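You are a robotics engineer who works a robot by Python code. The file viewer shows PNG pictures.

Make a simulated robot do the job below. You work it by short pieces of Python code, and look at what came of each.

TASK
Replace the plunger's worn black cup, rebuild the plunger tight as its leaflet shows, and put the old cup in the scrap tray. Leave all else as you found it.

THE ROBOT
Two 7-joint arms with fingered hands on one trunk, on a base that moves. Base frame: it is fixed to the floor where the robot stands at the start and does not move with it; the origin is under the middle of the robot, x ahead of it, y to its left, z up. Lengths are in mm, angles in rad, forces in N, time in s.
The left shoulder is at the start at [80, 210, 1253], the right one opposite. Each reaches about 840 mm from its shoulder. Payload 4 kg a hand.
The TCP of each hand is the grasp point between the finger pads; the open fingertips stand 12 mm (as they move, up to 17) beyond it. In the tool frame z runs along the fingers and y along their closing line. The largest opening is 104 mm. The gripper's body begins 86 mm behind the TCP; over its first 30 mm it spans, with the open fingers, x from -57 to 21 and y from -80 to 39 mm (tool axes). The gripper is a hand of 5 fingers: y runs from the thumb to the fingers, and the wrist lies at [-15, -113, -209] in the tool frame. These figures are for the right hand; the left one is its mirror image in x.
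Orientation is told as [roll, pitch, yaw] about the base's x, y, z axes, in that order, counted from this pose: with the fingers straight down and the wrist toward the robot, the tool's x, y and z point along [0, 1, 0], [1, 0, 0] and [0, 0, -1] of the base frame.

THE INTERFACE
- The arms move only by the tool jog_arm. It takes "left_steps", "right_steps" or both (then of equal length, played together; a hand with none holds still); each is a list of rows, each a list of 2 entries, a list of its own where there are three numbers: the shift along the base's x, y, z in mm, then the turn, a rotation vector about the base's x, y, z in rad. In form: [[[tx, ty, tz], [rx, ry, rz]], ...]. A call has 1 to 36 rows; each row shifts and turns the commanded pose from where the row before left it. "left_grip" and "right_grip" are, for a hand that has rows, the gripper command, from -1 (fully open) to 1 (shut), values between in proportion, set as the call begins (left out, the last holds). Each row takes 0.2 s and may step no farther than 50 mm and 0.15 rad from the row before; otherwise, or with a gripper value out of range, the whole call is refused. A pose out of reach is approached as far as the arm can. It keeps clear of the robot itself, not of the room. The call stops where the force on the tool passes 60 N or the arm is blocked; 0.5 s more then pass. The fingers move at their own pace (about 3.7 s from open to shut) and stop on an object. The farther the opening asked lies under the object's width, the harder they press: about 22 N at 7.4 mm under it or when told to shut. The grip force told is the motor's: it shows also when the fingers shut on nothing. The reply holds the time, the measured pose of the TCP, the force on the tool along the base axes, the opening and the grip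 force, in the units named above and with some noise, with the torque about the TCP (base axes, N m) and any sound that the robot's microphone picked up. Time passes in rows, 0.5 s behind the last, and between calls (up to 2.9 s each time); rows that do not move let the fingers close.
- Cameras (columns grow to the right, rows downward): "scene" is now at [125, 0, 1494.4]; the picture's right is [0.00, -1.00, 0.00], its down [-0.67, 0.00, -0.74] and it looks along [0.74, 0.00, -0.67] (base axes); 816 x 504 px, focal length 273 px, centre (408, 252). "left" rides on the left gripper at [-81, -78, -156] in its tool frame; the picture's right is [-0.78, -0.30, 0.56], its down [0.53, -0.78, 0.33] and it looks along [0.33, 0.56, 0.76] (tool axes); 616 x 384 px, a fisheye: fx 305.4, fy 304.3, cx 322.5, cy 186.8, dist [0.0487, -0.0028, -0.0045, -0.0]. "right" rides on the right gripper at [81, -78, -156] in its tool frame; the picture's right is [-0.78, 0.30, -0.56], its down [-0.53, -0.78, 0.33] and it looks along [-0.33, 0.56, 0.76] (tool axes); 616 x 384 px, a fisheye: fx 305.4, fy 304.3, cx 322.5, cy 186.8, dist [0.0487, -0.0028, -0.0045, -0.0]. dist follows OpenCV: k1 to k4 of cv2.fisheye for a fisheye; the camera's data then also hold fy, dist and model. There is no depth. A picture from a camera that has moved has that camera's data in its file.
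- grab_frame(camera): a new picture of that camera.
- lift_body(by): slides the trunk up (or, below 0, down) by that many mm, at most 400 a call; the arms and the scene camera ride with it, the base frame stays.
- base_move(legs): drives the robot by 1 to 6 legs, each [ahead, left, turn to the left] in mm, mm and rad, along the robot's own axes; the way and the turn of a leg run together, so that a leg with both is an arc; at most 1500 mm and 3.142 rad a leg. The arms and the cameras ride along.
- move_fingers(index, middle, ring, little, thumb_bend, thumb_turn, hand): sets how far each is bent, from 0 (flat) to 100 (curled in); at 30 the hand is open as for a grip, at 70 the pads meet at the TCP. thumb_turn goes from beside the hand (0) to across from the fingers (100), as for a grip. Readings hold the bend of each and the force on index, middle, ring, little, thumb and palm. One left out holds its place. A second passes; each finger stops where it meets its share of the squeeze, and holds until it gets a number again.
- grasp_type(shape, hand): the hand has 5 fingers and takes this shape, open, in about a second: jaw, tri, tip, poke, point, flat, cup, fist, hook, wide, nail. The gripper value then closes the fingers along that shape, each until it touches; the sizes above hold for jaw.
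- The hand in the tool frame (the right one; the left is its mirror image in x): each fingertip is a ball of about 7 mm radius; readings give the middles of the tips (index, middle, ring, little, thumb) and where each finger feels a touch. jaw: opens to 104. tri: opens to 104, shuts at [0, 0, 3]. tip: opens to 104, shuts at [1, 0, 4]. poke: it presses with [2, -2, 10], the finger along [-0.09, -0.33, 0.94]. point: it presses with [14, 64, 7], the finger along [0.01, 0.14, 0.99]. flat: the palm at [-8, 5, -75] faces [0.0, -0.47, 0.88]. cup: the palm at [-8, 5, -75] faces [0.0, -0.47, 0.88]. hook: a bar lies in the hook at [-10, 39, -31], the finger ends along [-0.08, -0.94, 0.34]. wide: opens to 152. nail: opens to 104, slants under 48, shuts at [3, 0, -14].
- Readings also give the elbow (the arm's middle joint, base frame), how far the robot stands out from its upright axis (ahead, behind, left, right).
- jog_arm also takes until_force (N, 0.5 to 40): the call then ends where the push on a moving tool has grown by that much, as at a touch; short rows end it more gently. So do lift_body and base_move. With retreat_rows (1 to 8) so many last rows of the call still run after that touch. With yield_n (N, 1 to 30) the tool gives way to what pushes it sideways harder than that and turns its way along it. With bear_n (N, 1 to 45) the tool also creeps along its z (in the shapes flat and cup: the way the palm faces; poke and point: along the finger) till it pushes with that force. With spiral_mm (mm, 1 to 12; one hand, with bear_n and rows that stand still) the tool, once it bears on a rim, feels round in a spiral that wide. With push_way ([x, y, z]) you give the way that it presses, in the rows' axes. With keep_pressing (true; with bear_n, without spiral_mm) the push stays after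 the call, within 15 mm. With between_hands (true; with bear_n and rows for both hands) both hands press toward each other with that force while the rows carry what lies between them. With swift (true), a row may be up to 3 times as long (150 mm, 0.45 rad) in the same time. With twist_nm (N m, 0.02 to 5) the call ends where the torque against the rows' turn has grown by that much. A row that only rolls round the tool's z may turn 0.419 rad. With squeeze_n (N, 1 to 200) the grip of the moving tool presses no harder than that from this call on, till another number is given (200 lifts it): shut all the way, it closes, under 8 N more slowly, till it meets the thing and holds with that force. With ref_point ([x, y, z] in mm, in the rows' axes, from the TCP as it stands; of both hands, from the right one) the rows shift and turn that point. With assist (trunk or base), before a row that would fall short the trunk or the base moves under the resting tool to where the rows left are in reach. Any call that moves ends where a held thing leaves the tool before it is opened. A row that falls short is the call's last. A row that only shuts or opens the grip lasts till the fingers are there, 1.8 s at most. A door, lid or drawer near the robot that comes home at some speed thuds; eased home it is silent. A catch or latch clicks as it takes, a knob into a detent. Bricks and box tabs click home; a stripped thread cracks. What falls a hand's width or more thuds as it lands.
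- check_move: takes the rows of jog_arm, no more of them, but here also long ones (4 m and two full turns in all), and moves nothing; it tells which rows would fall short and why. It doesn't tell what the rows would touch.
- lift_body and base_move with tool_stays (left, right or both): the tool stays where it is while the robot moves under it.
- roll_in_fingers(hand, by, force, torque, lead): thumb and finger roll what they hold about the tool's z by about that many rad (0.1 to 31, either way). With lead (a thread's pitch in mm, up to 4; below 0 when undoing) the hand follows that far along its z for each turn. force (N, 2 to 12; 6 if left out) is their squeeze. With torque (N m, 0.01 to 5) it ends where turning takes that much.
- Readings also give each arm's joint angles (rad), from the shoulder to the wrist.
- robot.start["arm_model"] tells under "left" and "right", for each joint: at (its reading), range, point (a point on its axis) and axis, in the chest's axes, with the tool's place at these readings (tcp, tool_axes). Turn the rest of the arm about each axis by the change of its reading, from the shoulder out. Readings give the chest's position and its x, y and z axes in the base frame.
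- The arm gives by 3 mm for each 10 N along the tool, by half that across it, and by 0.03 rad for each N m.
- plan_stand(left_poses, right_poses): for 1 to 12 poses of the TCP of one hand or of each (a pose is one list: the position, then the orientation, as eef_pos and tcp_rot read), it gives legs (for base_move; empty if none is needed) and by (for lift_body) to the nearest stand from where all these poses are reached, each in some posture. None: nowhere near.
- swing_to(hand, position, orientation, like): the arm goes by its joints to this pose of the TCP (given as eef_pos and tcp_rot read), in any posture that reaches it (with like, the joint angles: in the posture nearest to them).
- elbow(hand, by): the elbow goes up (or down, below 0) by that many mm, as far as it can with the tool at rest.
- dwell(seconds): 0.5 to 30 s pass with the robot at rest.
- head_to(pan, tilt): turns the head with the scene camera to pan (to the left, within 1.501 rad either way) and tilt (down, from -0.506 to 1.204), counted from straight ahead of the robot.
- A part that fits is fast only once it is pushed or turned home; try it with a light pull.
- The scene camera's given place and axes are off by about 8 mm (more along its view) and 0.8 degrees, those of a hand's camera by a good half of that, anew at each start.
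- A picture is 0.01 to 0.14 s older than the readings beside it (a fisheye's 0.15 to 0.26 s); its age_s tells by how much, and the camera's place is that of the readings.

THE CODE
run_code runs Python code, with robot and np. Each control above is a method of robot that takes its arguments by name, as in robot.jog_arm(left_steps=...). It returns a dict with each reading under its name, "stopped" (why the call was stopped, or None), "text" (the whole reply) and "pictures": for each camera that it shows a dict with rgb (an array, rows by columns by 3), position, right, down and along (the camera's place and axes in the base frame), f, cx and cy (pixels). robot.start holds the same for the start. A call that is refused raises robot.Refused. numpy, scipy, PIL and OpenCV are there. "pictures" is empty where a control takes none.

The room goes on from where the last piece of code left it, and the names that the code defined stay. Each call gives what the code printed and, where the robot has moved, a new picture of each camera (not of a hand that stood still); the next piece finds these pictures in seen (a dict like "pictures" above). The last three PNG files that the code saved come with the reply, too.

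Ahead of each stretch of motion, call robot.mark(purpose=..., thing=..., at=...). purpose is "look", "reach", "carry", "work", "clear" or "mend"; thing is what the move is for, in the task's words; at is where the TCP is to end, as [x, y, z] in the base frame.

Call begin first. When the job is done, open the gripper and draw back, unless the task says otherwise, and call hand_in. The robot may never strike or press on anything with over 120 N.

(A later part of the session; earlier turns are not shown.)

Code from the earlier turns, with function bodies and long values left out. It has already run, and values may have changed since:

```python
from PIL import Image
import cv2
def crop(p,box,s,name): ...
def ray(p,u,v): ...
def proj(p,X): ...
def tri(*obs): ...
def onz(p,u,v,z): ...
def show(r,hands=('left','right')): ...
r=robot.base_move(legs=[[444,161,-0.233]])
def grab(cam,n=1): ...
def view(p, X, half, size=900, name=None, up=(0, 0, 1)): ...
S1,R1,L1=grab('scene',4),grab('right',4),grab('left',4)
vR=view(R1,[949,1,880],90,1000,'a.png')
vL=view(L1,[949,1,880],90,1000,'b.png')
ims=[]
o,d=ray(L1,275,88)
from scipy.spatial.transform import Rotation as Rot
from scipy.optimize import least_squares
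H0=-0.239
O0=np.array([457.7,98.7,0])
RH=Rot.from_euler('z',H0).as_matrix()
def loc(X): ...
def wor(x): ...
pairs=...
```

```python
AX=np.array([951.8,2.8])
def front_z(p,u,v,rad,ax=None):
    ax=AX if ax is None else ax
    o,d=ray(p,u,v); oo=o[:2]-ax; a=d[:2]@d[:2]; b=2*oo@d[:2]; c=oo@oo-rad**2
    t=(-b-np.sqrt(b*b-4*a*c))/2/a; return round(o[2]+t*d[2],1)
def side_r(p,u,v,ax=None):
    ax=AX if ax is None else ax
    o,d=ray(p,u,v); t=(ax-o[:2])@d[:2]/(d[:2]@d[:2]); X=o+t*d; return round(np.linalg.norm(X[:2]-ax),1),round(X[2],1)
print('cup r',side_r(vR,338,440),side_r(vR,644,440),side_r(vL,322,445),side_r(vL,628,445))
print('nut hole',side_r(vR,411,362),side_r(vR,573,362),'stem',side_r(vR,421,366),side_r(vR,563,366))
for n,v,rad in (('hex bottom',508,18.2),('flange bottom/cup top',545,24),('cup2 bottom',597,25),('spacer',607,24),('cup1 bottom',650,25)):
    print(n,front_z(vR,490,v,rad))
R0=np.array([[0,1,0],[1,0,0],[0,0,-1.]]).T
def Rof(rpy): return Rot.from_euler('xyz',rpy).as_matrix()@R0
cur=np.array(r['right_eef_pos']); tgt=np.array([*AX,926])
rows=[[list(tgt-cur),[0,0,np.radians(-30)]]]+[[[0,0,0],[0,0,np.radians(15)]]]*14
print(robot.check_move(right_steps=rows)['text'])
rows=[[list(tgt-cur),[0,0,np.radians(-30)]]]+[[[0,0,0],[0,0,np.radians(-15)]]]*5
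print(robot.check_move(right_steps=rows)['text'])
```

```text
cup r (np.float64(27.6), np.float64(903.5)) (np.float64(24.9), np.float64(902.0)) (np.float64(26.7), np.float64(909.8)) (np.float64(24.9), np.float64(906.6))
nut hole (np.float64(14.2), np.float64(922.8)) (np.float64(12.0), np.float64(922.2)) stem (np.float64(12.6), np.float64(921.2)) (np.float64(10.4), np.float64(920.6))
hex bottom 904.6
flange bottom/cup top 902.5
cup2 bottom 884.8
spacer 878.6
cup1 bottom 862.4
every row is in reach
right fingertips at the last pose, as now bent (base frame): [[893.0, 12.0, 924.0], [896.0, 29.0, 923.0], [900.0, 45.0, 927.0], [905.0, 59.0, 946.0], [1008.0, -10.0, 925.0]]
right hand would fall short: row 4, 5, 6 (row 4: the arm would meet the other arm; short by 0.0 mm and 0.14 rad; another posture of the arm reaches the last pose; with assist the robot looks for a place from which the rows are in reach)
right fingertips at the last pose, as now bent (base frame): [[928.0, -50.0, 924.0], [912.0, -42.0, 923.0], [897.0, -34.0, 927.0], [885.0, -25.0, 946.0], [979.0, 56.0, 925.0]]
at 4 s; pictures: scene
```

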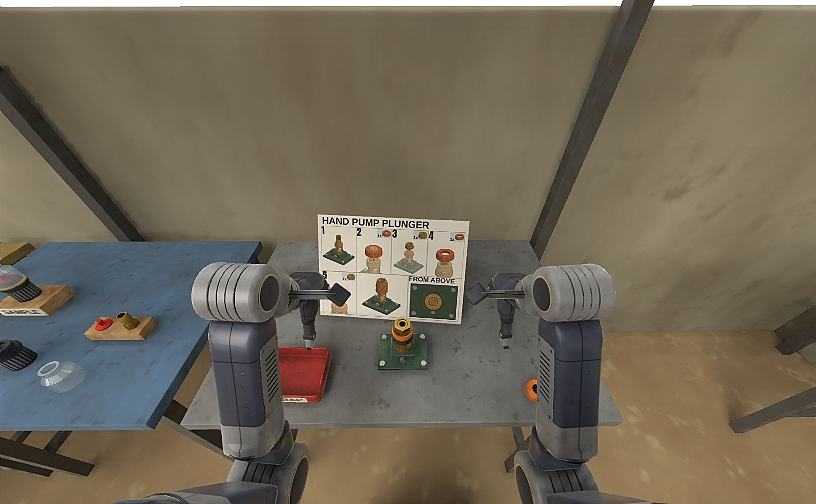

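```python
last=r
def G(w): return float(np.clip(1-2*w/104,-1,1))
def pose(h): return np.array(last[h+'_eef_pos'],float),Rof(last[h+'_tcp_rot'])
def Ryaw(deg): return Rof([0,0,H0+np.radians(deg)])
def path(h,pts,yaw=None,step=42,n=None,rad=30,rstep=0.13):
    p0,Rc=pose(h); Pts=[p0]+[np.array(p,float) for p in pts]
    Q=[Pts[0]]
    for i in range(1,len(Pts)-1):
        a,b,c=Pts[i-1],Pts[i],Pts[i+1]
        k=min(rad,np.linalg.norm(a-b)/2,np.linalg.norm(c-b)/2)
        A=b+(a-b)/np.linalg.norm(a-b)*k; C=b+(c-b)/np.linalg.norm(c-b)*k
        Q+=[(1-t)**2*A+2*t*(1-t)*b+t*t*C for t in np.linspace(0,1,9)]
    Q=np.array(Q+[Pts[-1]]); s=np.r_[0,np.cumsum(np.linalg.norm(np.diff(Q,axis=0),axis=1)+1e-9)]
    rv=np.zeros(3) if yaw is None else Rot.from_matrix(Ryaw(yaw)@Rc.T).as_rotvec()
    def prof(n):
        w=np.minimum(1,np.minimum(np.arange(1,n+1),np.arange(n,0,-1))/2.5); return w/w.sum()
    m=1
    while prof(m).max()*s[-1]>step or prof(m).max()*np.linalg.norm(rv)>rstep: m+=1
    n=max(m,n or 0); w=prof(n); c=np.r_[0,np.cumsum(w)]*s[-1]
    X=np.stack([np.interp(c,s,Q[:,k]) for k in range(3)],1)
    return [[[float(x) for x in X[i+1]-X[i]],[float(x) for x in rv*w[i]]] for i in range(n)]
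Z=[[0,0,0],[0,0,0]]
def brief(r,h):
    print(f"[{h}] t={r['time_s']} stop={r['stopped']} pos={r[h+'_eef_pos']} loc={loc(r[h+'_eef_pos'])} rot={r[h+'_tcp_rot']} yaw={np.degrees(r[h+'_tcp_rot'][2]-H0):.1f}\n   F={r[h+'_contact_force']} T={r[h+'_torque']} w={r[h+'_grip_width']} gf={r[h+'_finger_force']} ff={r[h+'_finger forces']}\n   tips={r[h+'_fingertips']}")
    for k in r:
        if k not in robot.start and not k.startswith('left' if h=='right' else 'right'): print('   ',k,r[k])
def jog(h,rows,w=None,**kw):
    global last
    a={h+'_steps':rows}
    if w is not None: a[h+'_grip']=G(w)
    last=robot.jog_arm(**a,**kw); brief(last,h); return last
shots=[]
def shot(cam,n=3):
    global last
    rs=[robot.grab_frame(camera=cam) for i in range(n)]; ps=[q['pictures'][cam] for q in rs]
    p=dict(ps[-1]); p['rgb']=np.mean([q['rgb'].astype(float) for q in ps],0).round().astype(np.uint8)
    for k in ('position','right','down','along'): p[k]=np.mean([q[k] for q in ps],0)
    p['cam']=cam; p['read']={k:v for k,v in last.items() if k not in('pictures','text')}
    shots.append(p); return p
robot.mark(purpose='reach',thing='plunger nut',at=[951.8,2.8,922])
last=robot.grasp_type(shape='tri',hand='right'); brief(last,'right')
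jog('right',path('right',[[*(AX+[-8,-16]),990],[*AX,955]],30)+[Z],w=60);
```

```text
[right] t=4.4 stop=None pos=[859.6, -178.1, 1031.1] loc=[ 456.  -173.8 1031.1] rot=[-0.001, 0.004, -0.239] yaw=0.0
   F=[0.2, -0.1, 0.8] T=[0.02, -0.01, -0.02] w=102.2 gf=0.0 ff=[0.0, 0.0, 0.0, 0.2, 0.1, 0.0]
   tips=[[8.4, 57.6, 2.4], [-9.9, 59.2, 3.5], [-25.3, -8.1, -49.8], [-36.4, -8.0, -55.9], [0.1, -58.9, 2.4]]
[right] t=6.9 stop=None pos=[953.5, 2.5, 953.4] loc=[504.5  23.9 953.4] rot=[0.001, 0.0, 0.281] yaw=29.8
   F=[-1.0, 0.1, 0.4] T=[0.0, -0.04, -0.01] w=60.1 gf=0.0 ff=[0.0, 0.1, 0.0, 0.0, 0.0, 0.1]
   tips=[[8.6, 36.5, 4.0], [-9.1, 37.0, 4.5], [-25.0, -8.0, -56.1], [-35.8, -8.7, -62.4], [0.2, -38.3, 2.5]]
    right joints allow a turn about the tool's z of [2.793, -2.443]
at 7 s; pictures: scene, right
```

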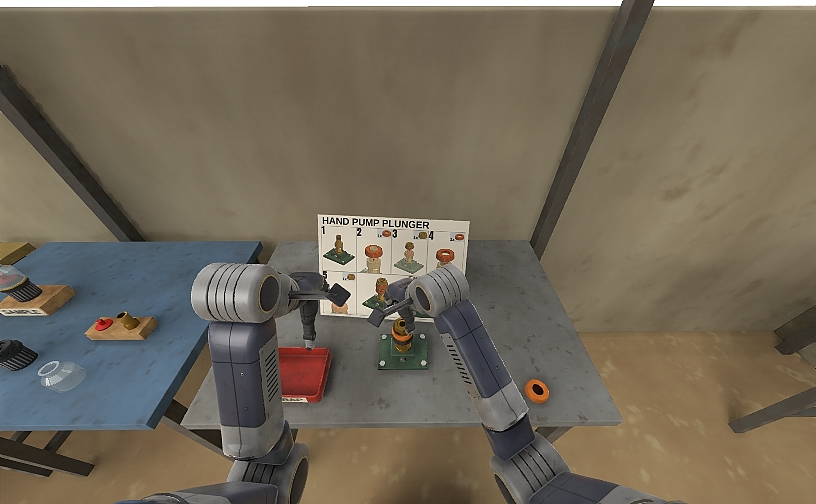

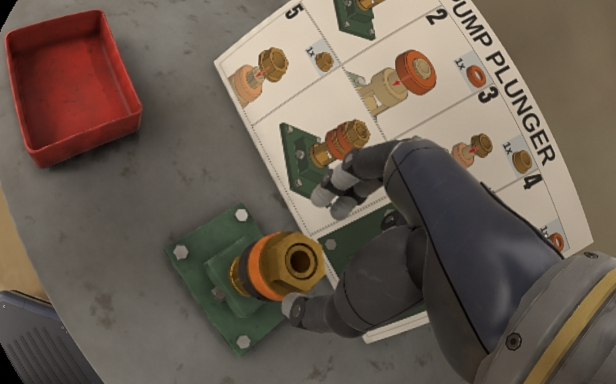

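```python
R2=shot('right'); L2=shot('left'); S2=shot('scene')
def circ(c,rad,n=60): 
    t=np.linspace(0,2*np.pi,n); return np.array(c)+rad*np.stack([np.cos(t),np.sin(t),0*t],1)
def draw(v,curves=(),balls=(),name=None):
    im=v['rgb'].copy()
    for c in curves: cv2.polylines(im,[proj(v,c).round().astype(np.int32)],False,(0,255,255),1,cv2.LINE_AA)
    for b in balls:
        q=proj(v,b)[0]; rr=7*v['f']/((b-v['position'])@v['along']); cv2.circle(im,(int(q[0]),int(q[1])),int(rr),(0,255,0),1,cv2.LINE_AA)
    if name: Image.fromarray(im).save(name)
    return im
def tips(h,r=None):
    r=r or last; return [np.array(r[h+'_eef_pos'])+Rof(r[h+'_tcp_rot'])@np.array(r[h+'_fingertips'][i]) for i in (0,1,4)]
vR2=view(R2,[*AX,900],90,1000); vL2=view(L2,[*AX,920],80,1000)
draw(vR2,[circ([*AX,924.5],13)],tips('right'),'a.png'); draw(vL2,[circ([*AX,924.5],13)],tips('right'),'b.png')
o,d=ray(R2,400,110); view(R2,o+d*300,170,1200,'c.png');
```

```text
at 7 s; pictures: a.png, b.png, c.png
```

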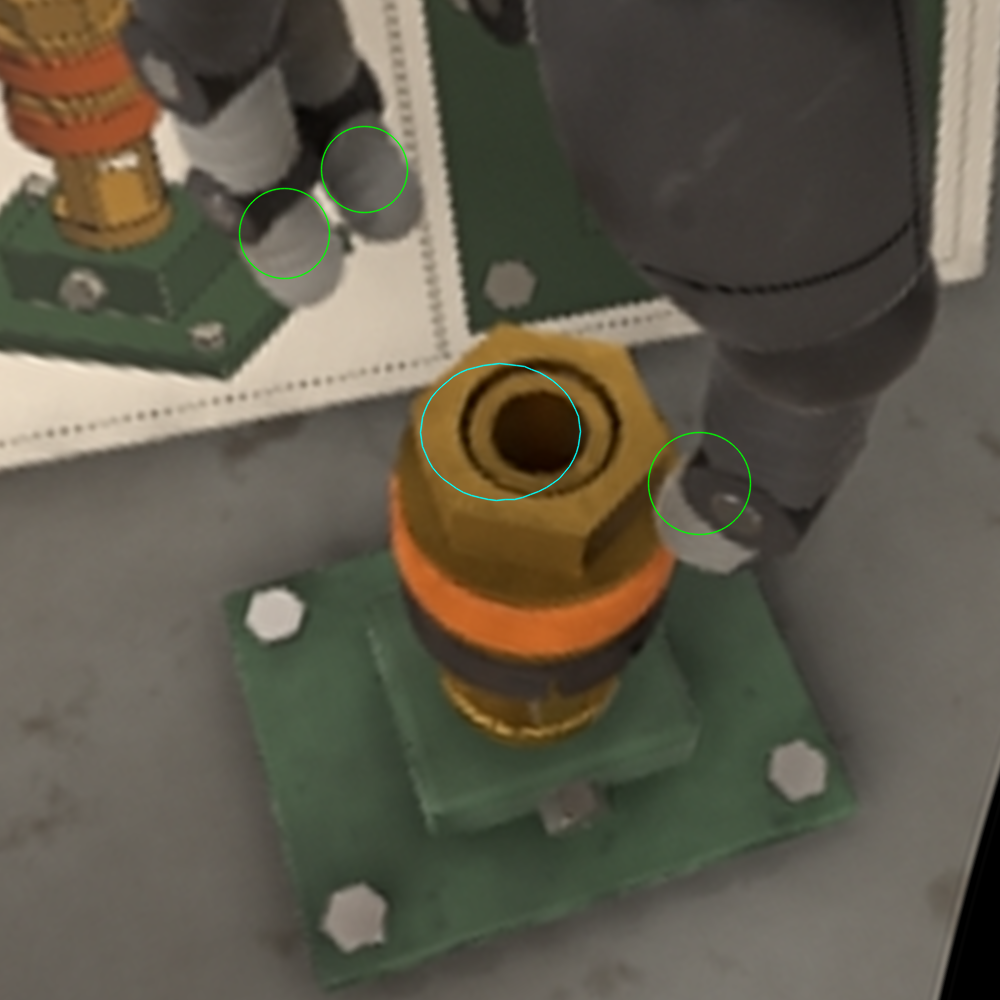

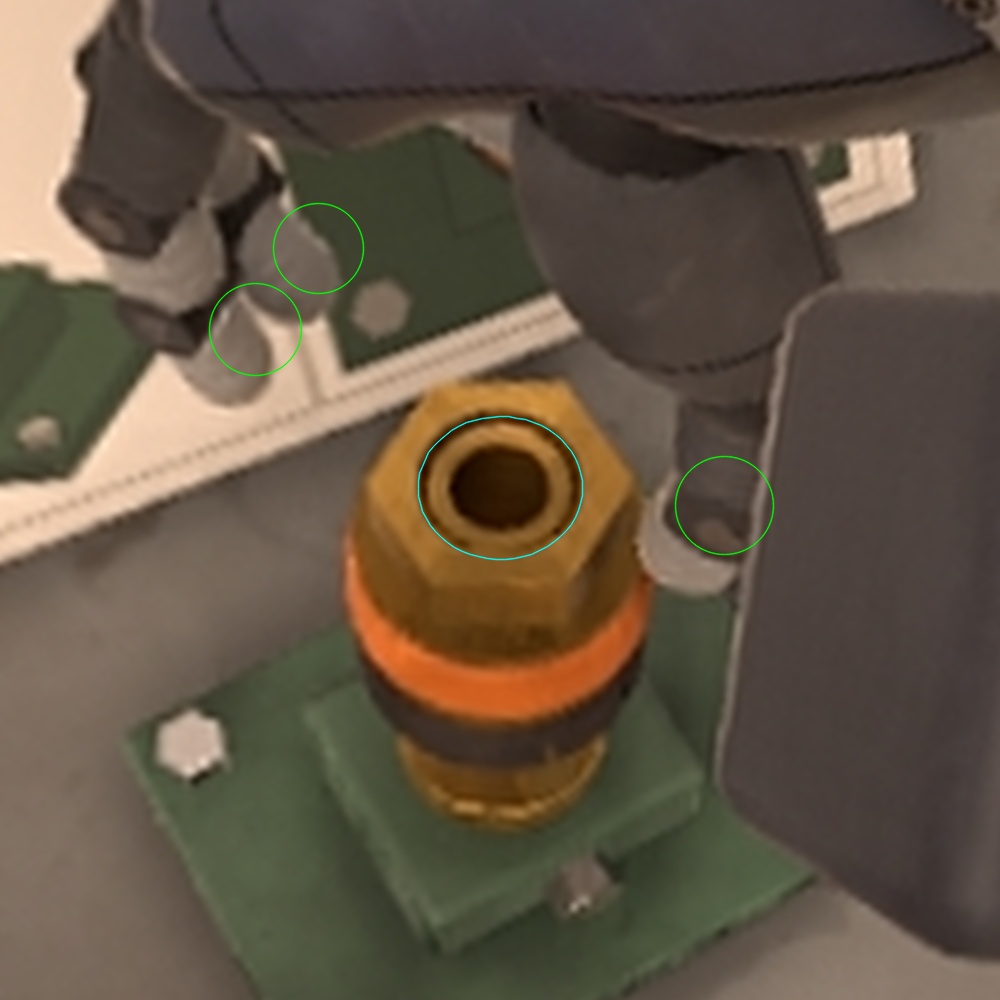

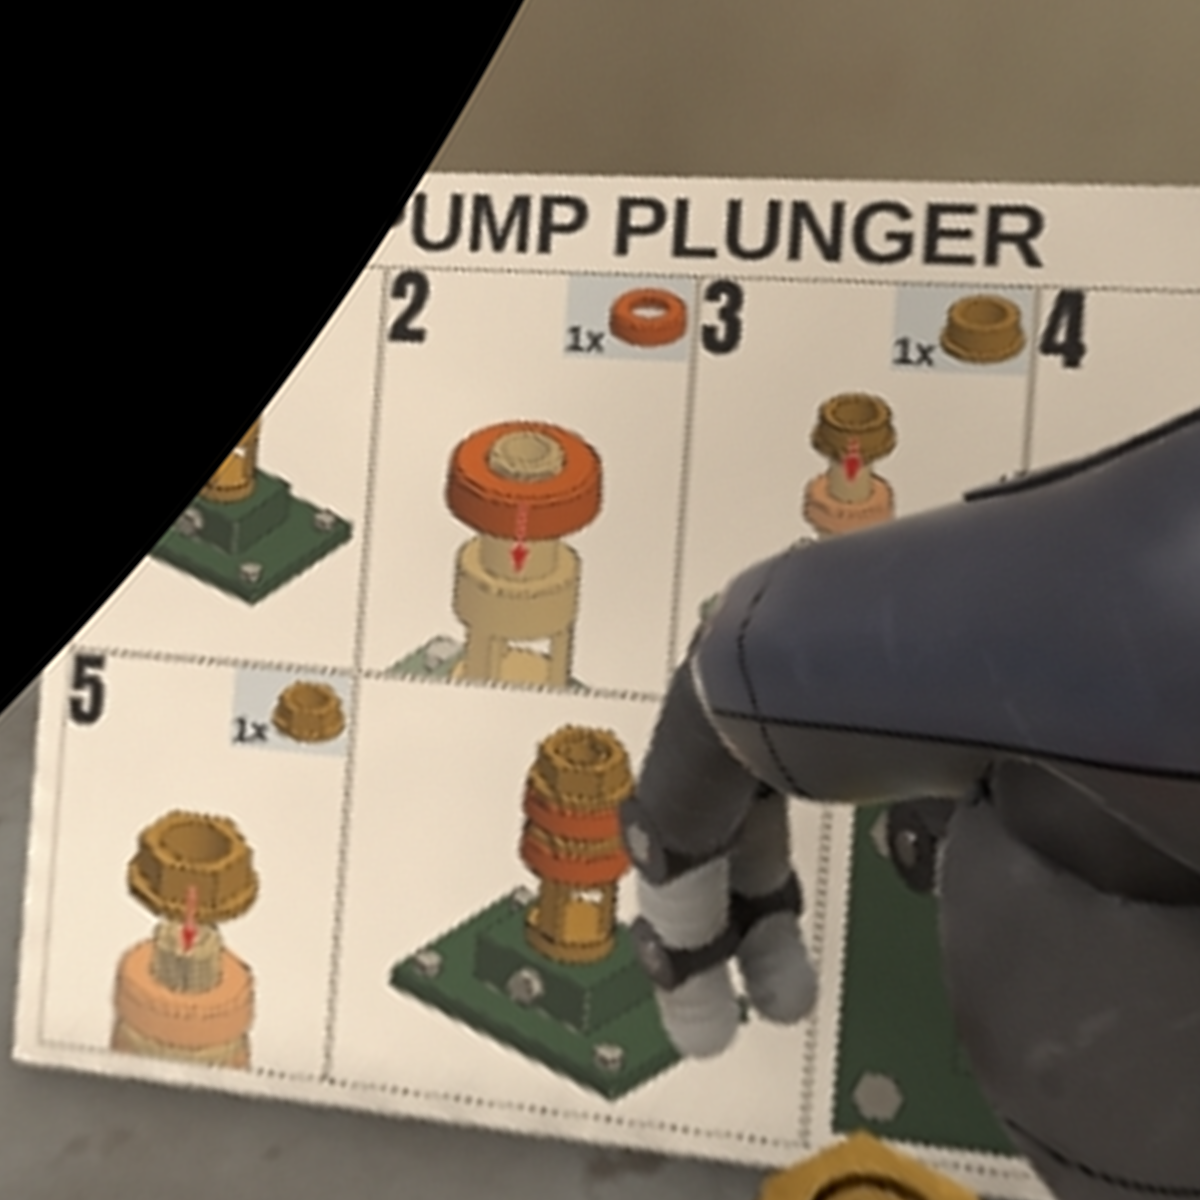

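```python
OBS=[]  # (cam, pic, name or known xyz, dir in camera axes, sigma mm)
def camM(p): return np.stack([p['right'],p['down'],p['along']],1)
def addobs(cam,p,v,d,sig=0.5):
    for n,uv in d:
        OBS.append((cam,p,n,np.linalg.solve(camM(p),ray(v,*uv)[1]),sig))
addobs('right',R1,vR,[('top',(492,362)),('bFL',(188,634)),('bFR',(560,965)),('bBR',(799,699))],0.7)
addobs('left',L1,vL,[('top',(473,365)),('bFL',(352,931)),('bFR',(792,668)),('bBL',(179,628))],0.7)
addobs('right',R2,vR2,[('top',(541,427)),('bFL',(355,917)),('bFR',(798,769)),('bBL',(275,614))])
addobs('left',L2,vL2,[('top',(501,486)),('bBL',(191,744))],0.7)
T=tips('right')
addobs('right',R2,vR2,list(zip(T,[(300,265),(380,200),(708,522)])),1.5)
addobs('left',L2,vL2,list(zip(T,[(227,362),(295,280),(693,545)])),1.5)
sc=lambda x,y:(310+x/7,205+y/7)
addobs('scene',S1,S1,[('top',sc(646,831)),('bFL',sc(505,1108)),('bFR',sc(795,1105)),('bBL',sc(517,920)),('bBR',sc(787,918))],1.2)
CAL={}
def fix(p,cam=None,c=None):
    c=CAL[cam or p['cam']] if c is None else c
    M=camM(p); M2=M@Rot.from_rotvec(c[3:]).as_matrix(); q=dict(p)
    q['position']=np.array(p['position'])+M@c[:3]; q['right'],q['down'],q['along']=M2.T; return q
def bundle(extra=None):
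    global PT
    cams=['right','left','scene']; names=sorted({o[2] for o in OBS if isinstance(o[2],str)})
    x0=np.r_[np.zeros(18),np.tile([950,0,850.],len(names))]
    def f(x):
        res=[]; pt={n:x[18+3*i:21+3*i] for i,n in enumerate(names)}
        for cam,p,n,d,s in OBS:
            i=cams.index(cam); q=fix(p,c=x[6*i:6*i+6]); w=camM(q)@d
            X=pt[n] if isinstance(n,str) else n
            res+=list(np.cross(X-q['position'],w)/s)
        for i in range(3):
            k=1.8 if i==2 else 1
            res+=list(x[6*i:6*i+3]/(np.array([3,3,4.5])*k))+list(x[6*i+3:6*i+6]/(0.006*k))
        if extra: res+=list(extra(pt))
        return np.array(res)
    s=least_squares(f,x0,x_scale=np.r_[np.tile([1,1,1,.003,.003,.003],3),np.ones(3*len(names))]); sd=np.sqrt(np.diag(np.linalg.inv(s.jac.T@s.jac)))
    for i,c in enumerate(cams): CAL[c]=s.x[6*i:6*i+6]; print(c,CAL[c][:3],CAL[c][3:]*1000)
    PT={n:s.x[18+3*i:21+3*i] for i,n in enumerate(names)}
    for i,n in enumerate(names): print(n,PT[n],loc(PT[n]),sd[18+3*i:21+3*i])
    print('res',np.linalg.norm(s.fun[:3*len(OBS)].reshape(-1,3),axis=1).round(1))
bundle()
for i in range(4):
    q=robot.grab_frame(camera='right'); print(q['pictures']['right']['position'],q.get('right_eef_pos'),q.get('right_tcp_rot'),q.get('time_s'))
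print(q['text'])
```

```text
right [ 2.986 -2.783  1.083] [ 2.586  3.859 -0.189]
left [ 1.156 -3.758 -3.795] [ 2.811  2.637 -1.129]
scene [-0.913 -1.625  4.31 ] [ 5.871 -4.544 -3.041]
bBL [997.16   41.953 817.137] [537.6  72.6 817.1] [4.139 1.419 8.528]
bBR [973.119 -61.824 818.463] [538.8 -33.9 818.5] [3.626 1.727 7.339]
bFL [925.639  58.652 811.283] [464.1  71.9 811.3] [1.981 0.984 4.769]
bFR [901.573 -44.86  813.619] [465.2 -34.4 813.6] [1.616 1.512 4.043]
top [950.882  -1.739 931.408] [502.9  19.2 931.4] [1.846 1.265 3.3  ]
res [0.3 0.1 0.2 0.1 1.3 0.4 0.4 0.5 0.4 0.4 0.3 0.2 1.4 0.8 0.2 0.2 0.7 0.2 0.4 0.7 0.1 0.2 0.4 0.3 0.1]
[ 856.5   60.  1108.4] None None None
[ 856.5   60.  1108.4] None None None
[ 856.5   60.  1108.4] None None None
[ 856.5   60.  1108.4] None None None
taken
at 7 s; pictures: none, as the robot has not moved
```

```python
AX=np.array([951.0,-1.6])
jog('right',path('right',[[*AX,927]],30,n=4)+[Z],w=52)
R3=shot('right'); L3=shot('left')
vR3=view(R3,[*AX,900],90,1000); vL3=view(L3,[*AX,920],80,1000)
draw(vR3,[],tips('right'),'a.png'); draw(vL3,[],tips('right'),'b.png');
```

```text
[right] t=8.0 stop=None pos=[949.9, -1.6, 928.5] loc=[502.   19.1 928.5] rot=[-0.001, 0.001, 0.29] yaw=30.3
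   F=[0.5, -0.3, 0.6] T=[-0.02, 0.02, -0.01] w=51.1 gf=0.1 ff=[0.0, 0.0, 0.1, 0.0, 0.1, 0.1]
   tips=[[10.0, 33.1, 3.6], [-9.8, 32.8, 4.1], [-25.3, -7.8, -56.5], [-36.9, -7.1, -62.2], [-0.6, -32.4, 2.8]]
    right joints allow a turn about the tool's z of [1.745, -2.618]
at 8 s; pictures: scene, right, a.png, b.png
```

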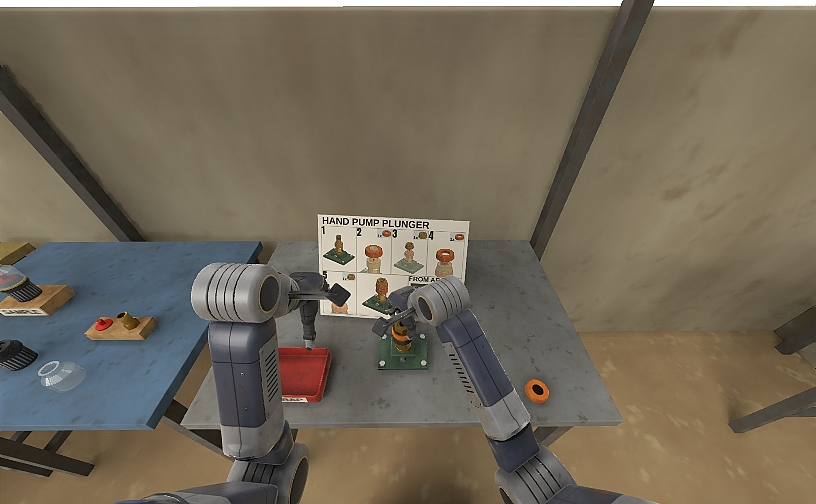

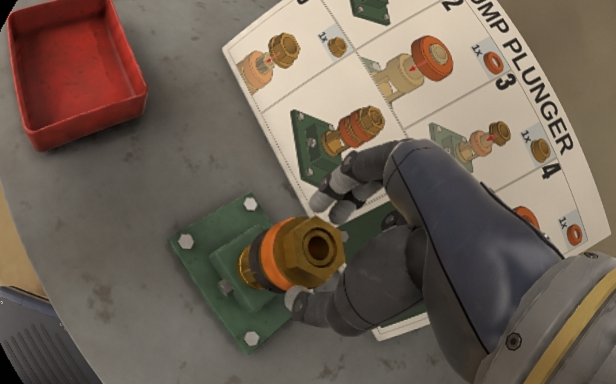

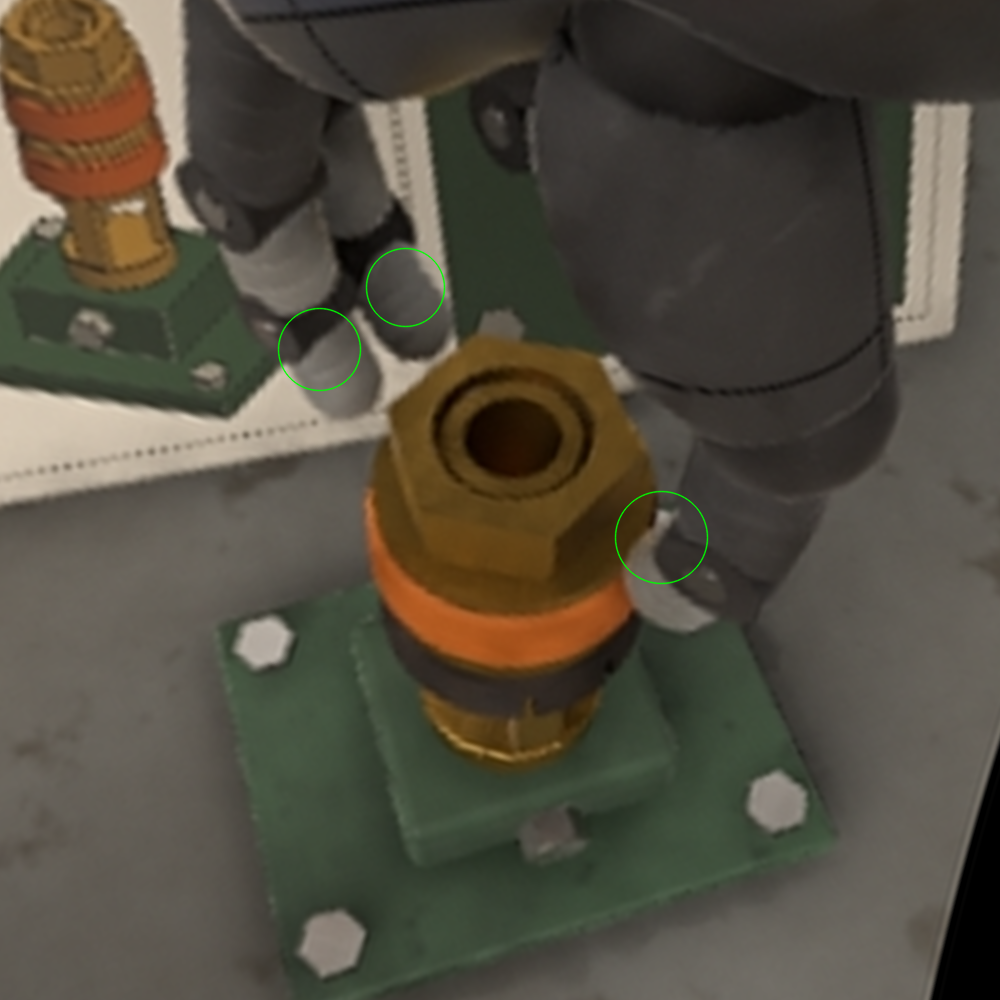

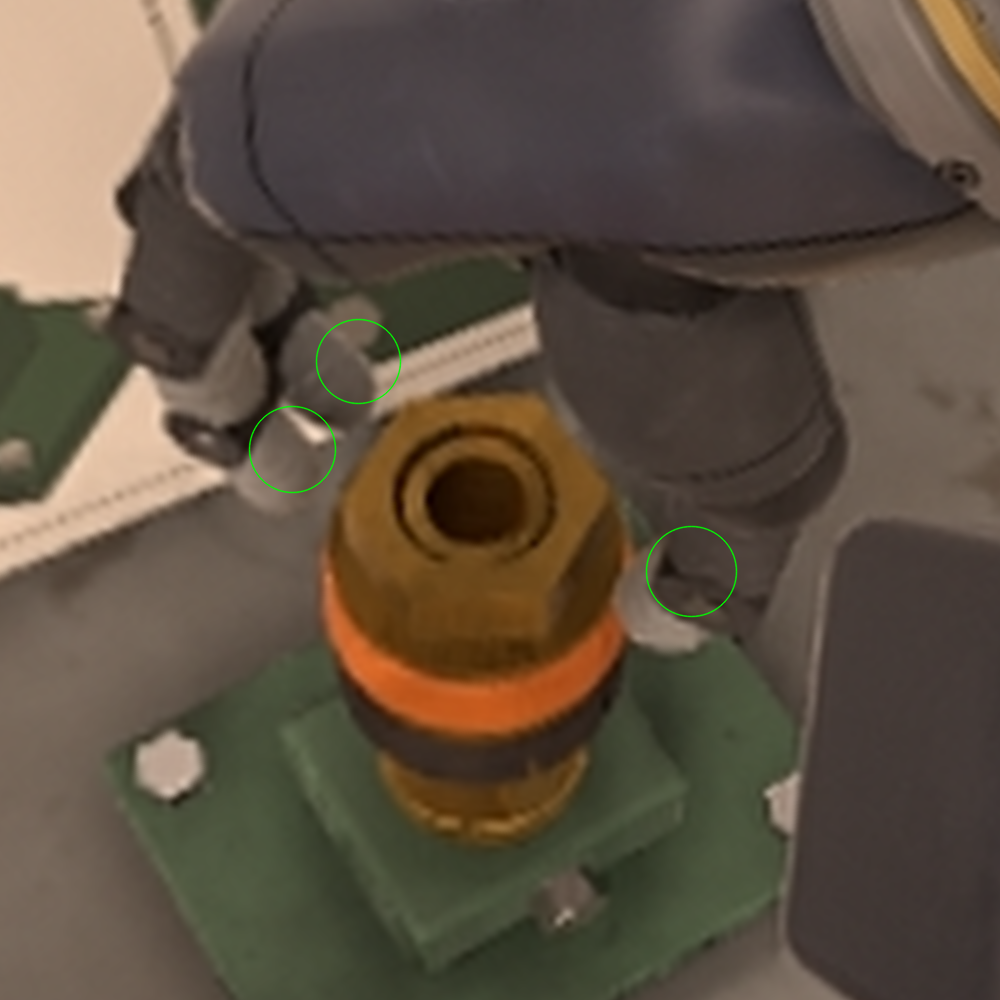

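```python
addobs('right',R3,vR3,[('top',(513,434)),('bFL',(332,943)),('bFR',(777,801)),('bBL',(264,642))],0.7)
T=tips('right')
addobs('right',R3,vR3,list(zip(T,[(342,378),(420,320),(672,585)])),1.5)
addobs('left',L3,vL3,list(zip(T,[(272,472),(332,388),(664,606)])),1.5)
bundle()
v=fix(vR3 if False else R3); vv=view(v,[*PT['top'][:2],905],50,1000)
a=PT['top'][:2]; zt=PT['top'][2]
draw(vv,[circ([*a,zt],12.5),circ([*a,zt-14],24),circ([*a,zt-36],25.5),circ([*a,zt-60],25.5)],tips('right'),'a.png');
```

```text
right [ 3.623 -3.372  1.58 ] [ 0.885  2.677 -0.865]
left [ 1.201 -3.72  -3.504] [ 2.195  2.461 -2.082]
scene [-1.088 -1.879  5.091] [ 4.959 -4.349 -3.885]
bBL [999.201  41.463 812.501] [539.7  72.6 812.5] [3.509 1.158 7.156]
bBR [973.645 -62.127 817.165] [539.4 -34.1 817.2] [3.434 1.509 7.009]
bFL [925.909  58.506 810.397] [464.4  71.8 810.4] [1.687 0.818 4.18 ]
bFR [901.914 -45.161 812.56 ] [465.6 -34.6 812.6] [1.362 1.316 3.508]
top [951.58   -1.934 930.277] [503.7  19.1 930.3] [1.536 1.064 2.803]
res [0.2 0.1 0.2 0.1 1.2 0.5 0.4 0.5 1.5 0.3 0.6 0.8 1.5 0.8 0.2 0.3 0.8 0.4 0.2 0.7 0.1 0.1 0.4 0.6 0.2 1.4 0.8 1.  1.1 1.  0.4 1.5 0.9 0.5 0.4]
at 8 s; pictures: a.png
```

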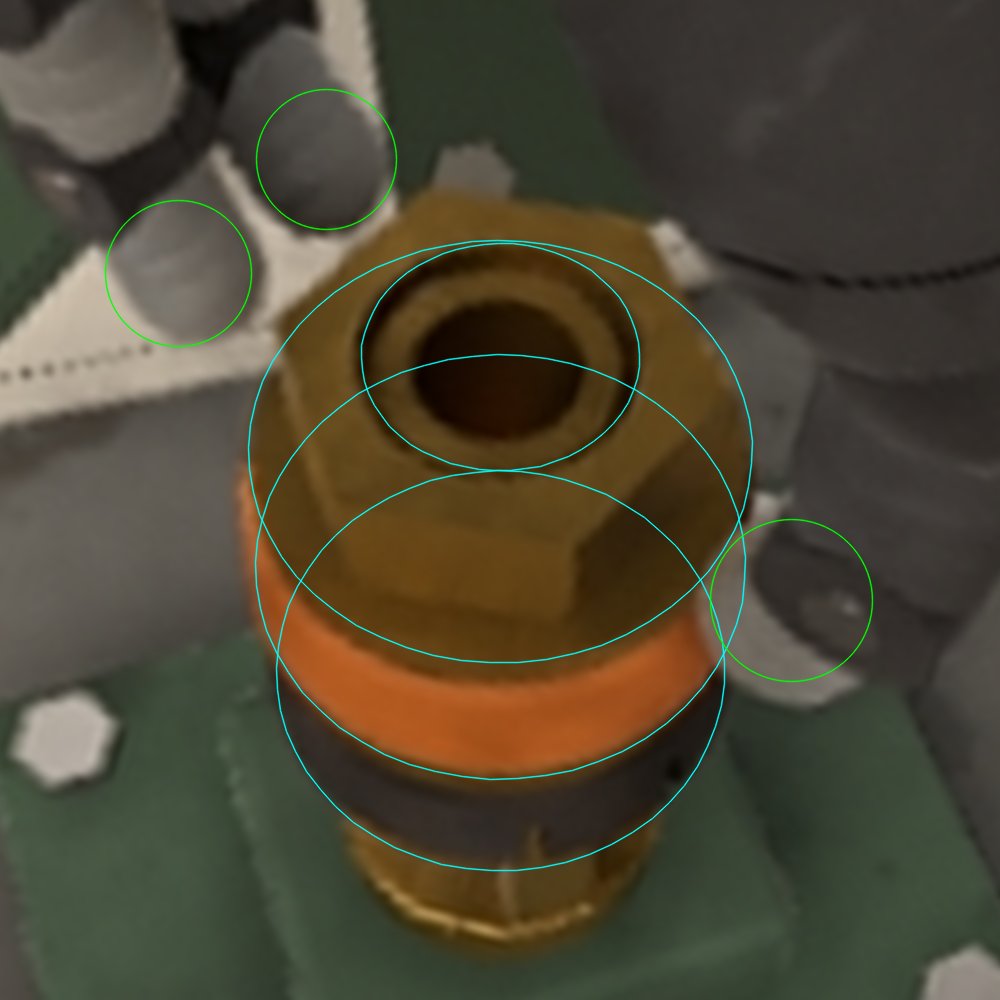

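```python
robot.mark(purpose='work',thing='plunger nut',at=[951.3,-1.8,928])
jog('right',[[[0.6,-0.2,0],[0,0,0]]]+[Z]*5,w=0)
print(last['text'])
R4=shot('right'); vv=view(fix(R4),[*PT['top'][:2],905],50,1000); draw(vv,[],tips('right'),'a.png');
```

```text
[right] t=10.3 stop=None pos=[950.7, -0.8, 930.8] loc=[502.5  20.  930.8] rot=[0.0, -0.001, 0.288] yaw=30.2
   F=[1.6, -0.6, 3.6] T=[-0.03, -0.06, -0.06] w=32.4 gf=15.6 ff=[6.9, 8.1, 0.1, 0.0, 12.5, 0.1]
   tips=[[9.0, 23.2, 3.9], [-9.5, 25.4, 4.0], [-25.5, -4.3, -61.3], [-37.0, -6.8, -67.0], [0.3, -22.4, 2.3]]
    right_mean force [1.73, 0.07, 2.69]
    right_touch [[7.7, 19.3, 5.9], [-4.3, 23.0, 10.8], None, None, [0.1, -20.1, 3.5]]
    right joints allow a turn about the tool's z of [1.745, -2.618]
time_s: 10.3
left_eef_pos: [930.5, 169.9, 1043.9]
left_tcp_rot: [-0.002, 0.003, -0.24]
left_contact_force: [0.8, 0.1, 0.1]
left_mean force: [0.07, -0.07, -0.04]
left_torque: [0.02, -0.01, 0.0]
left_grip_width: 103.8
left_finger_force: 0.1
left_shape: jaw
left_bend: [30.0, 30.0, 30.0, 30.0, 30.0, 97.0]
left_finger forces: [0.1, 0.1, 0.0, 0.0, 0.0, 0.0]
left_fingertips: [[-5.6, 57.8, 3.5], [10.8, 59.0, 4.1], [28.1, 60.3, 0.0], [42.6, 57.3, -18.5], [-0.9, -59.2, 2.4]]
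left_joint angles: [-0.049, 0.496, -0.016, 2.154, -0.035, -2.005, 0.04]
left_elbow: [703.3, 250.2, 982.1]
right_eef_pos: [950.7, -0.8, 930.8]
right_tcp_rot: [0.0, -0.001, 0.288]
right_contact_force: [1.6, -0.6, 3.6]
right_mean force: [1.73, 0.07, 2.69]
right_torque: [-0.03, -0.06, -0.06]
right_grip_width: 32.4
right_finger_force: 15.6
right_shape: tri
right_bend: [58.0, 56.0, 99.0, 100.0, 58.0, 100.0]
right_finger forces: [6.9, 8.1, 0.1, 0.0, 12.5, 0.1]
right_fingertips: [[9.0, 23.2, 3.9], [-9.5, 25.4, 4.0], [-25.5, -4.3, -61.3], [-37.0, -6.8, -67.0], [0.3, -22.4, 2.3]]
right_touch: [[7.7, 19.3, 5.9], [-4.3, 23.0, 10.8], -, -, [0.1, -20.1, 3.5]]
right_joint angles: [-0.26, 0.468, -0.243, 1.63, 0.117, -1.433, 0.01]
right_elbow: [602.5, -124.3, 975.3]
right joints allow a turn about the tool's z of: [1.745, -2.618]
trunk travel left (down, up): [-628.0, 212.0]
robot x, y, heading: [457.8, 98.7, -0.239]
stands out: [565.0, 270.0, 278.0, 289.0]
chest position: [459.5, 100.3, 1253.2]
chest axes: [[0.9716, -0.2368, -0.0024], [0.2368, 0.9716, -0.0004], [0.0024, -0.0002, 1.0]]
head pan, tilt: [0.0, 0.728]
at 10 s; pictures: scene, right, a.png
```

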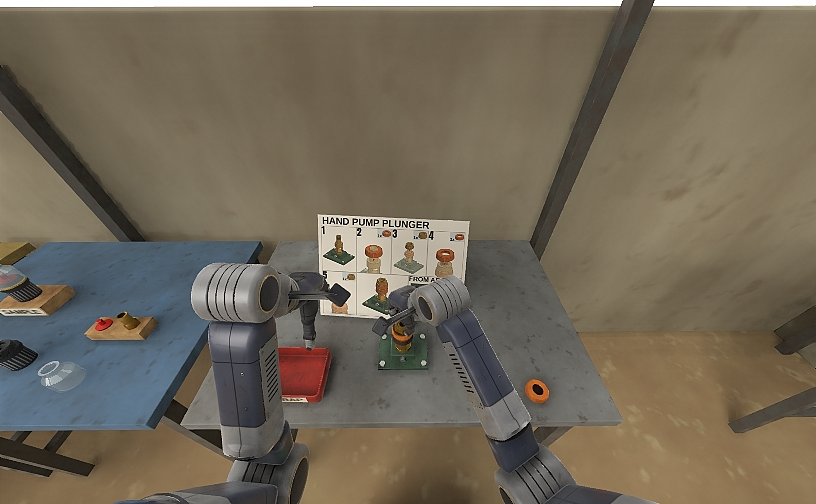

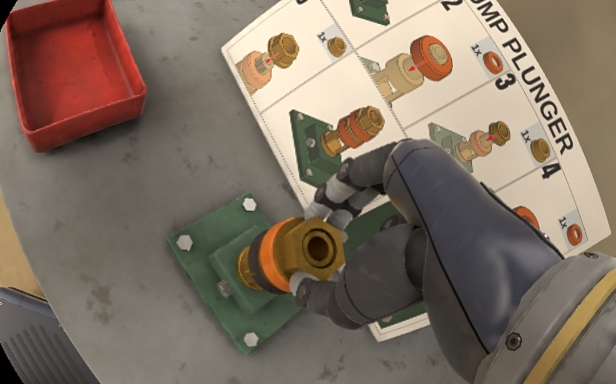

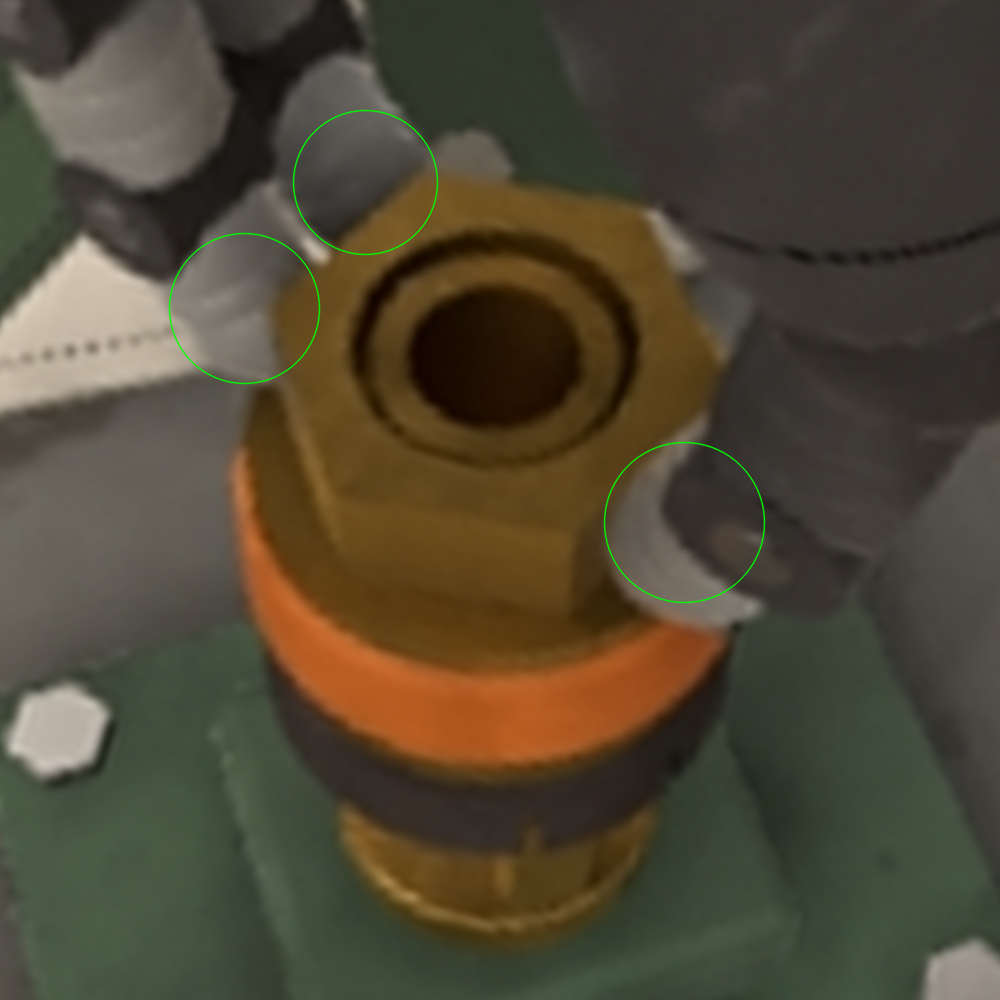

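```python
jog('right',[[[0,0,0],[0,0,0.05]]]*4)
R5=shot('right'); vv=view(fix(R5),[*PT['top'][:2],905],50,700); draw(vv,[],[],'a.png');
```

```text
[right] t=11.5 stop=None pos=[950.8, -1.1, 931.0] loc=[502.7  19.8 931. ] rot=[-0.003, -0.006, 0.485] yaw=41.5
   F=[1.6, -0.1, 3.8] T=[0.04, -0.09, -0.05] w=29.9 gf=22.2 ff=[14.6, 12.1, 0.0, 0.0, 21.2, 0.1]
   tips=[[9.2, 21.5, 3.9], [-8.7, 25.5, 4.8], [-25.6, -4.9, -63.3], [-37.1, -5.4, -68.5], [0.7, -23.4, 3.0]]
    right_touch [[8.8, 19.8, 6.5], [-5.0, 23.3, 11.9], None, None, [0.9, -18.7, 2.6]]
    right joints allow a turn about the tool's z of [1.92, -2.443]
at 11 s; pictures: scene, right, a.png
```

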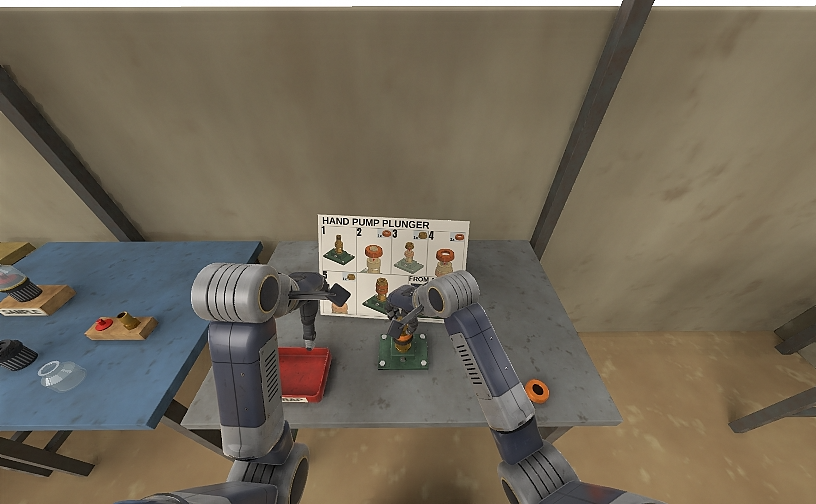

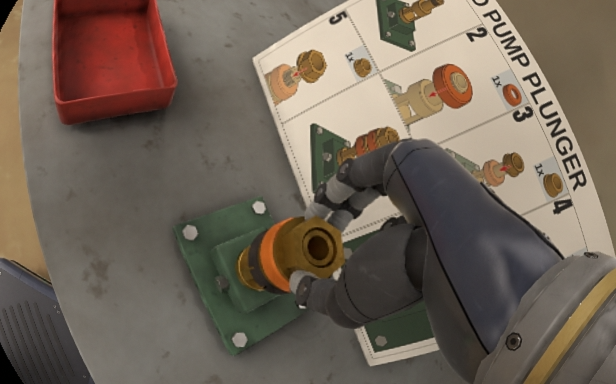

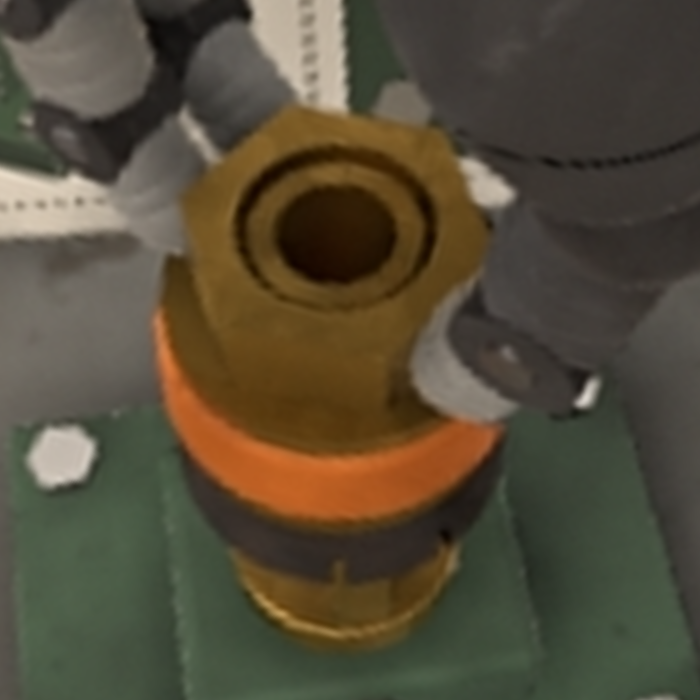

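```python
def turn_rows(ang,d=(0,0,0),mx=0.26):
    n=1
    pf=lambda n:(lambda w:w/w.sum())(np.minimum(1,np.minimum(np.arange(1,n+1),np.arange(n,0,-1))/2))
    while pf(n).max()*abs(ang)>mx: n+=1
    return [[[float(x*w) for x in d],[0,0,float(ang*w)]] for w in pf(n)]
rows=turn_rows(np.radians(123.5),(0,0,1.5))
print(len(rows),robot.check_move(right_steps=rows)['text'])
try: jog('right',rows)
except robot.Refused as e: print('refused',e)
```

```text
10 every row is in reach
right fingertips at the last pose, as now bent (base frame): [[926.0, 1.0, 927.0], [932.0, 19.0, 926.0], [965.0, 19.0, 995.0], [973.0, 28.0, 1000.0], [969.0, -13.0, 928.0]]
[right] t=13.8 stop=None pos=[949.7, 1.1, 931.9] loc=[501.1  21.6 931.9] rot=[-0.008, -0.01, 2.643] yaw=165.1
   F=[2.7, 4.0, 3.1] T=[0.08, 0.11, -0.02] w=28.3 gf=22.5 ff=[14.2, 12.6, 0.0, 0.0, 23.2, 0.1]
   tips=[[9.2, 21.5, 3.9], [-8.6, 24.0, 5.0], [-26.3, -3.2, -64.5], [-37.6, -4.5, -69.8], [0.4, -23.2, 3.8]]
    right_touch [[9.4, 19.0, 5.8], [-5.9, 22.0, 12.4], None, None, [-0.4, -19.3, 2.4]]
    right joints allow a turn about the tool's z of [4.014, -0.349]
at 14 s; pictures: scene, right
```

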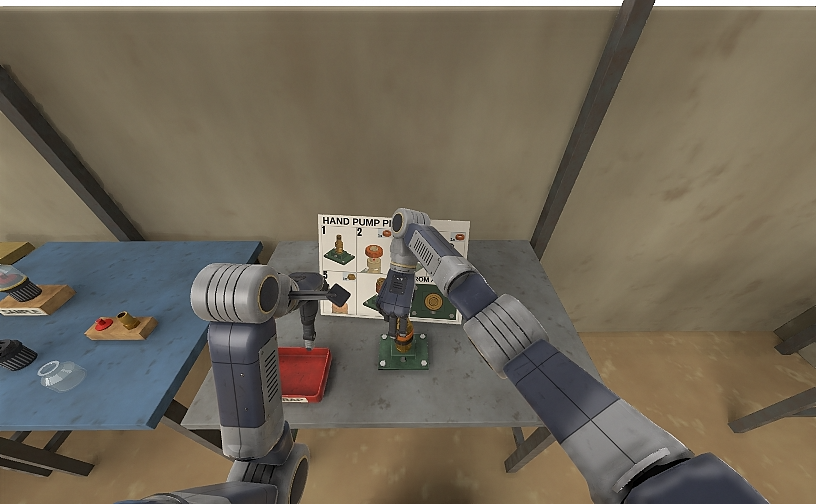

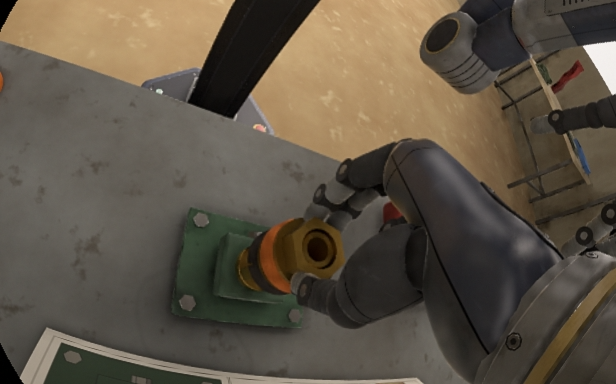

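```python
R6=shot('right'); L6=shot('left')
vR6=view(R6,[*AX,880],100,1000,'a.png'); vR5=view(R5,[*AX,880],100,1000,'b.png'); vL6=view(L6,[*AX,920],60,1000,'c.png')
```

```text
at 14 s; pictures: a.png, b.png, c.png
```

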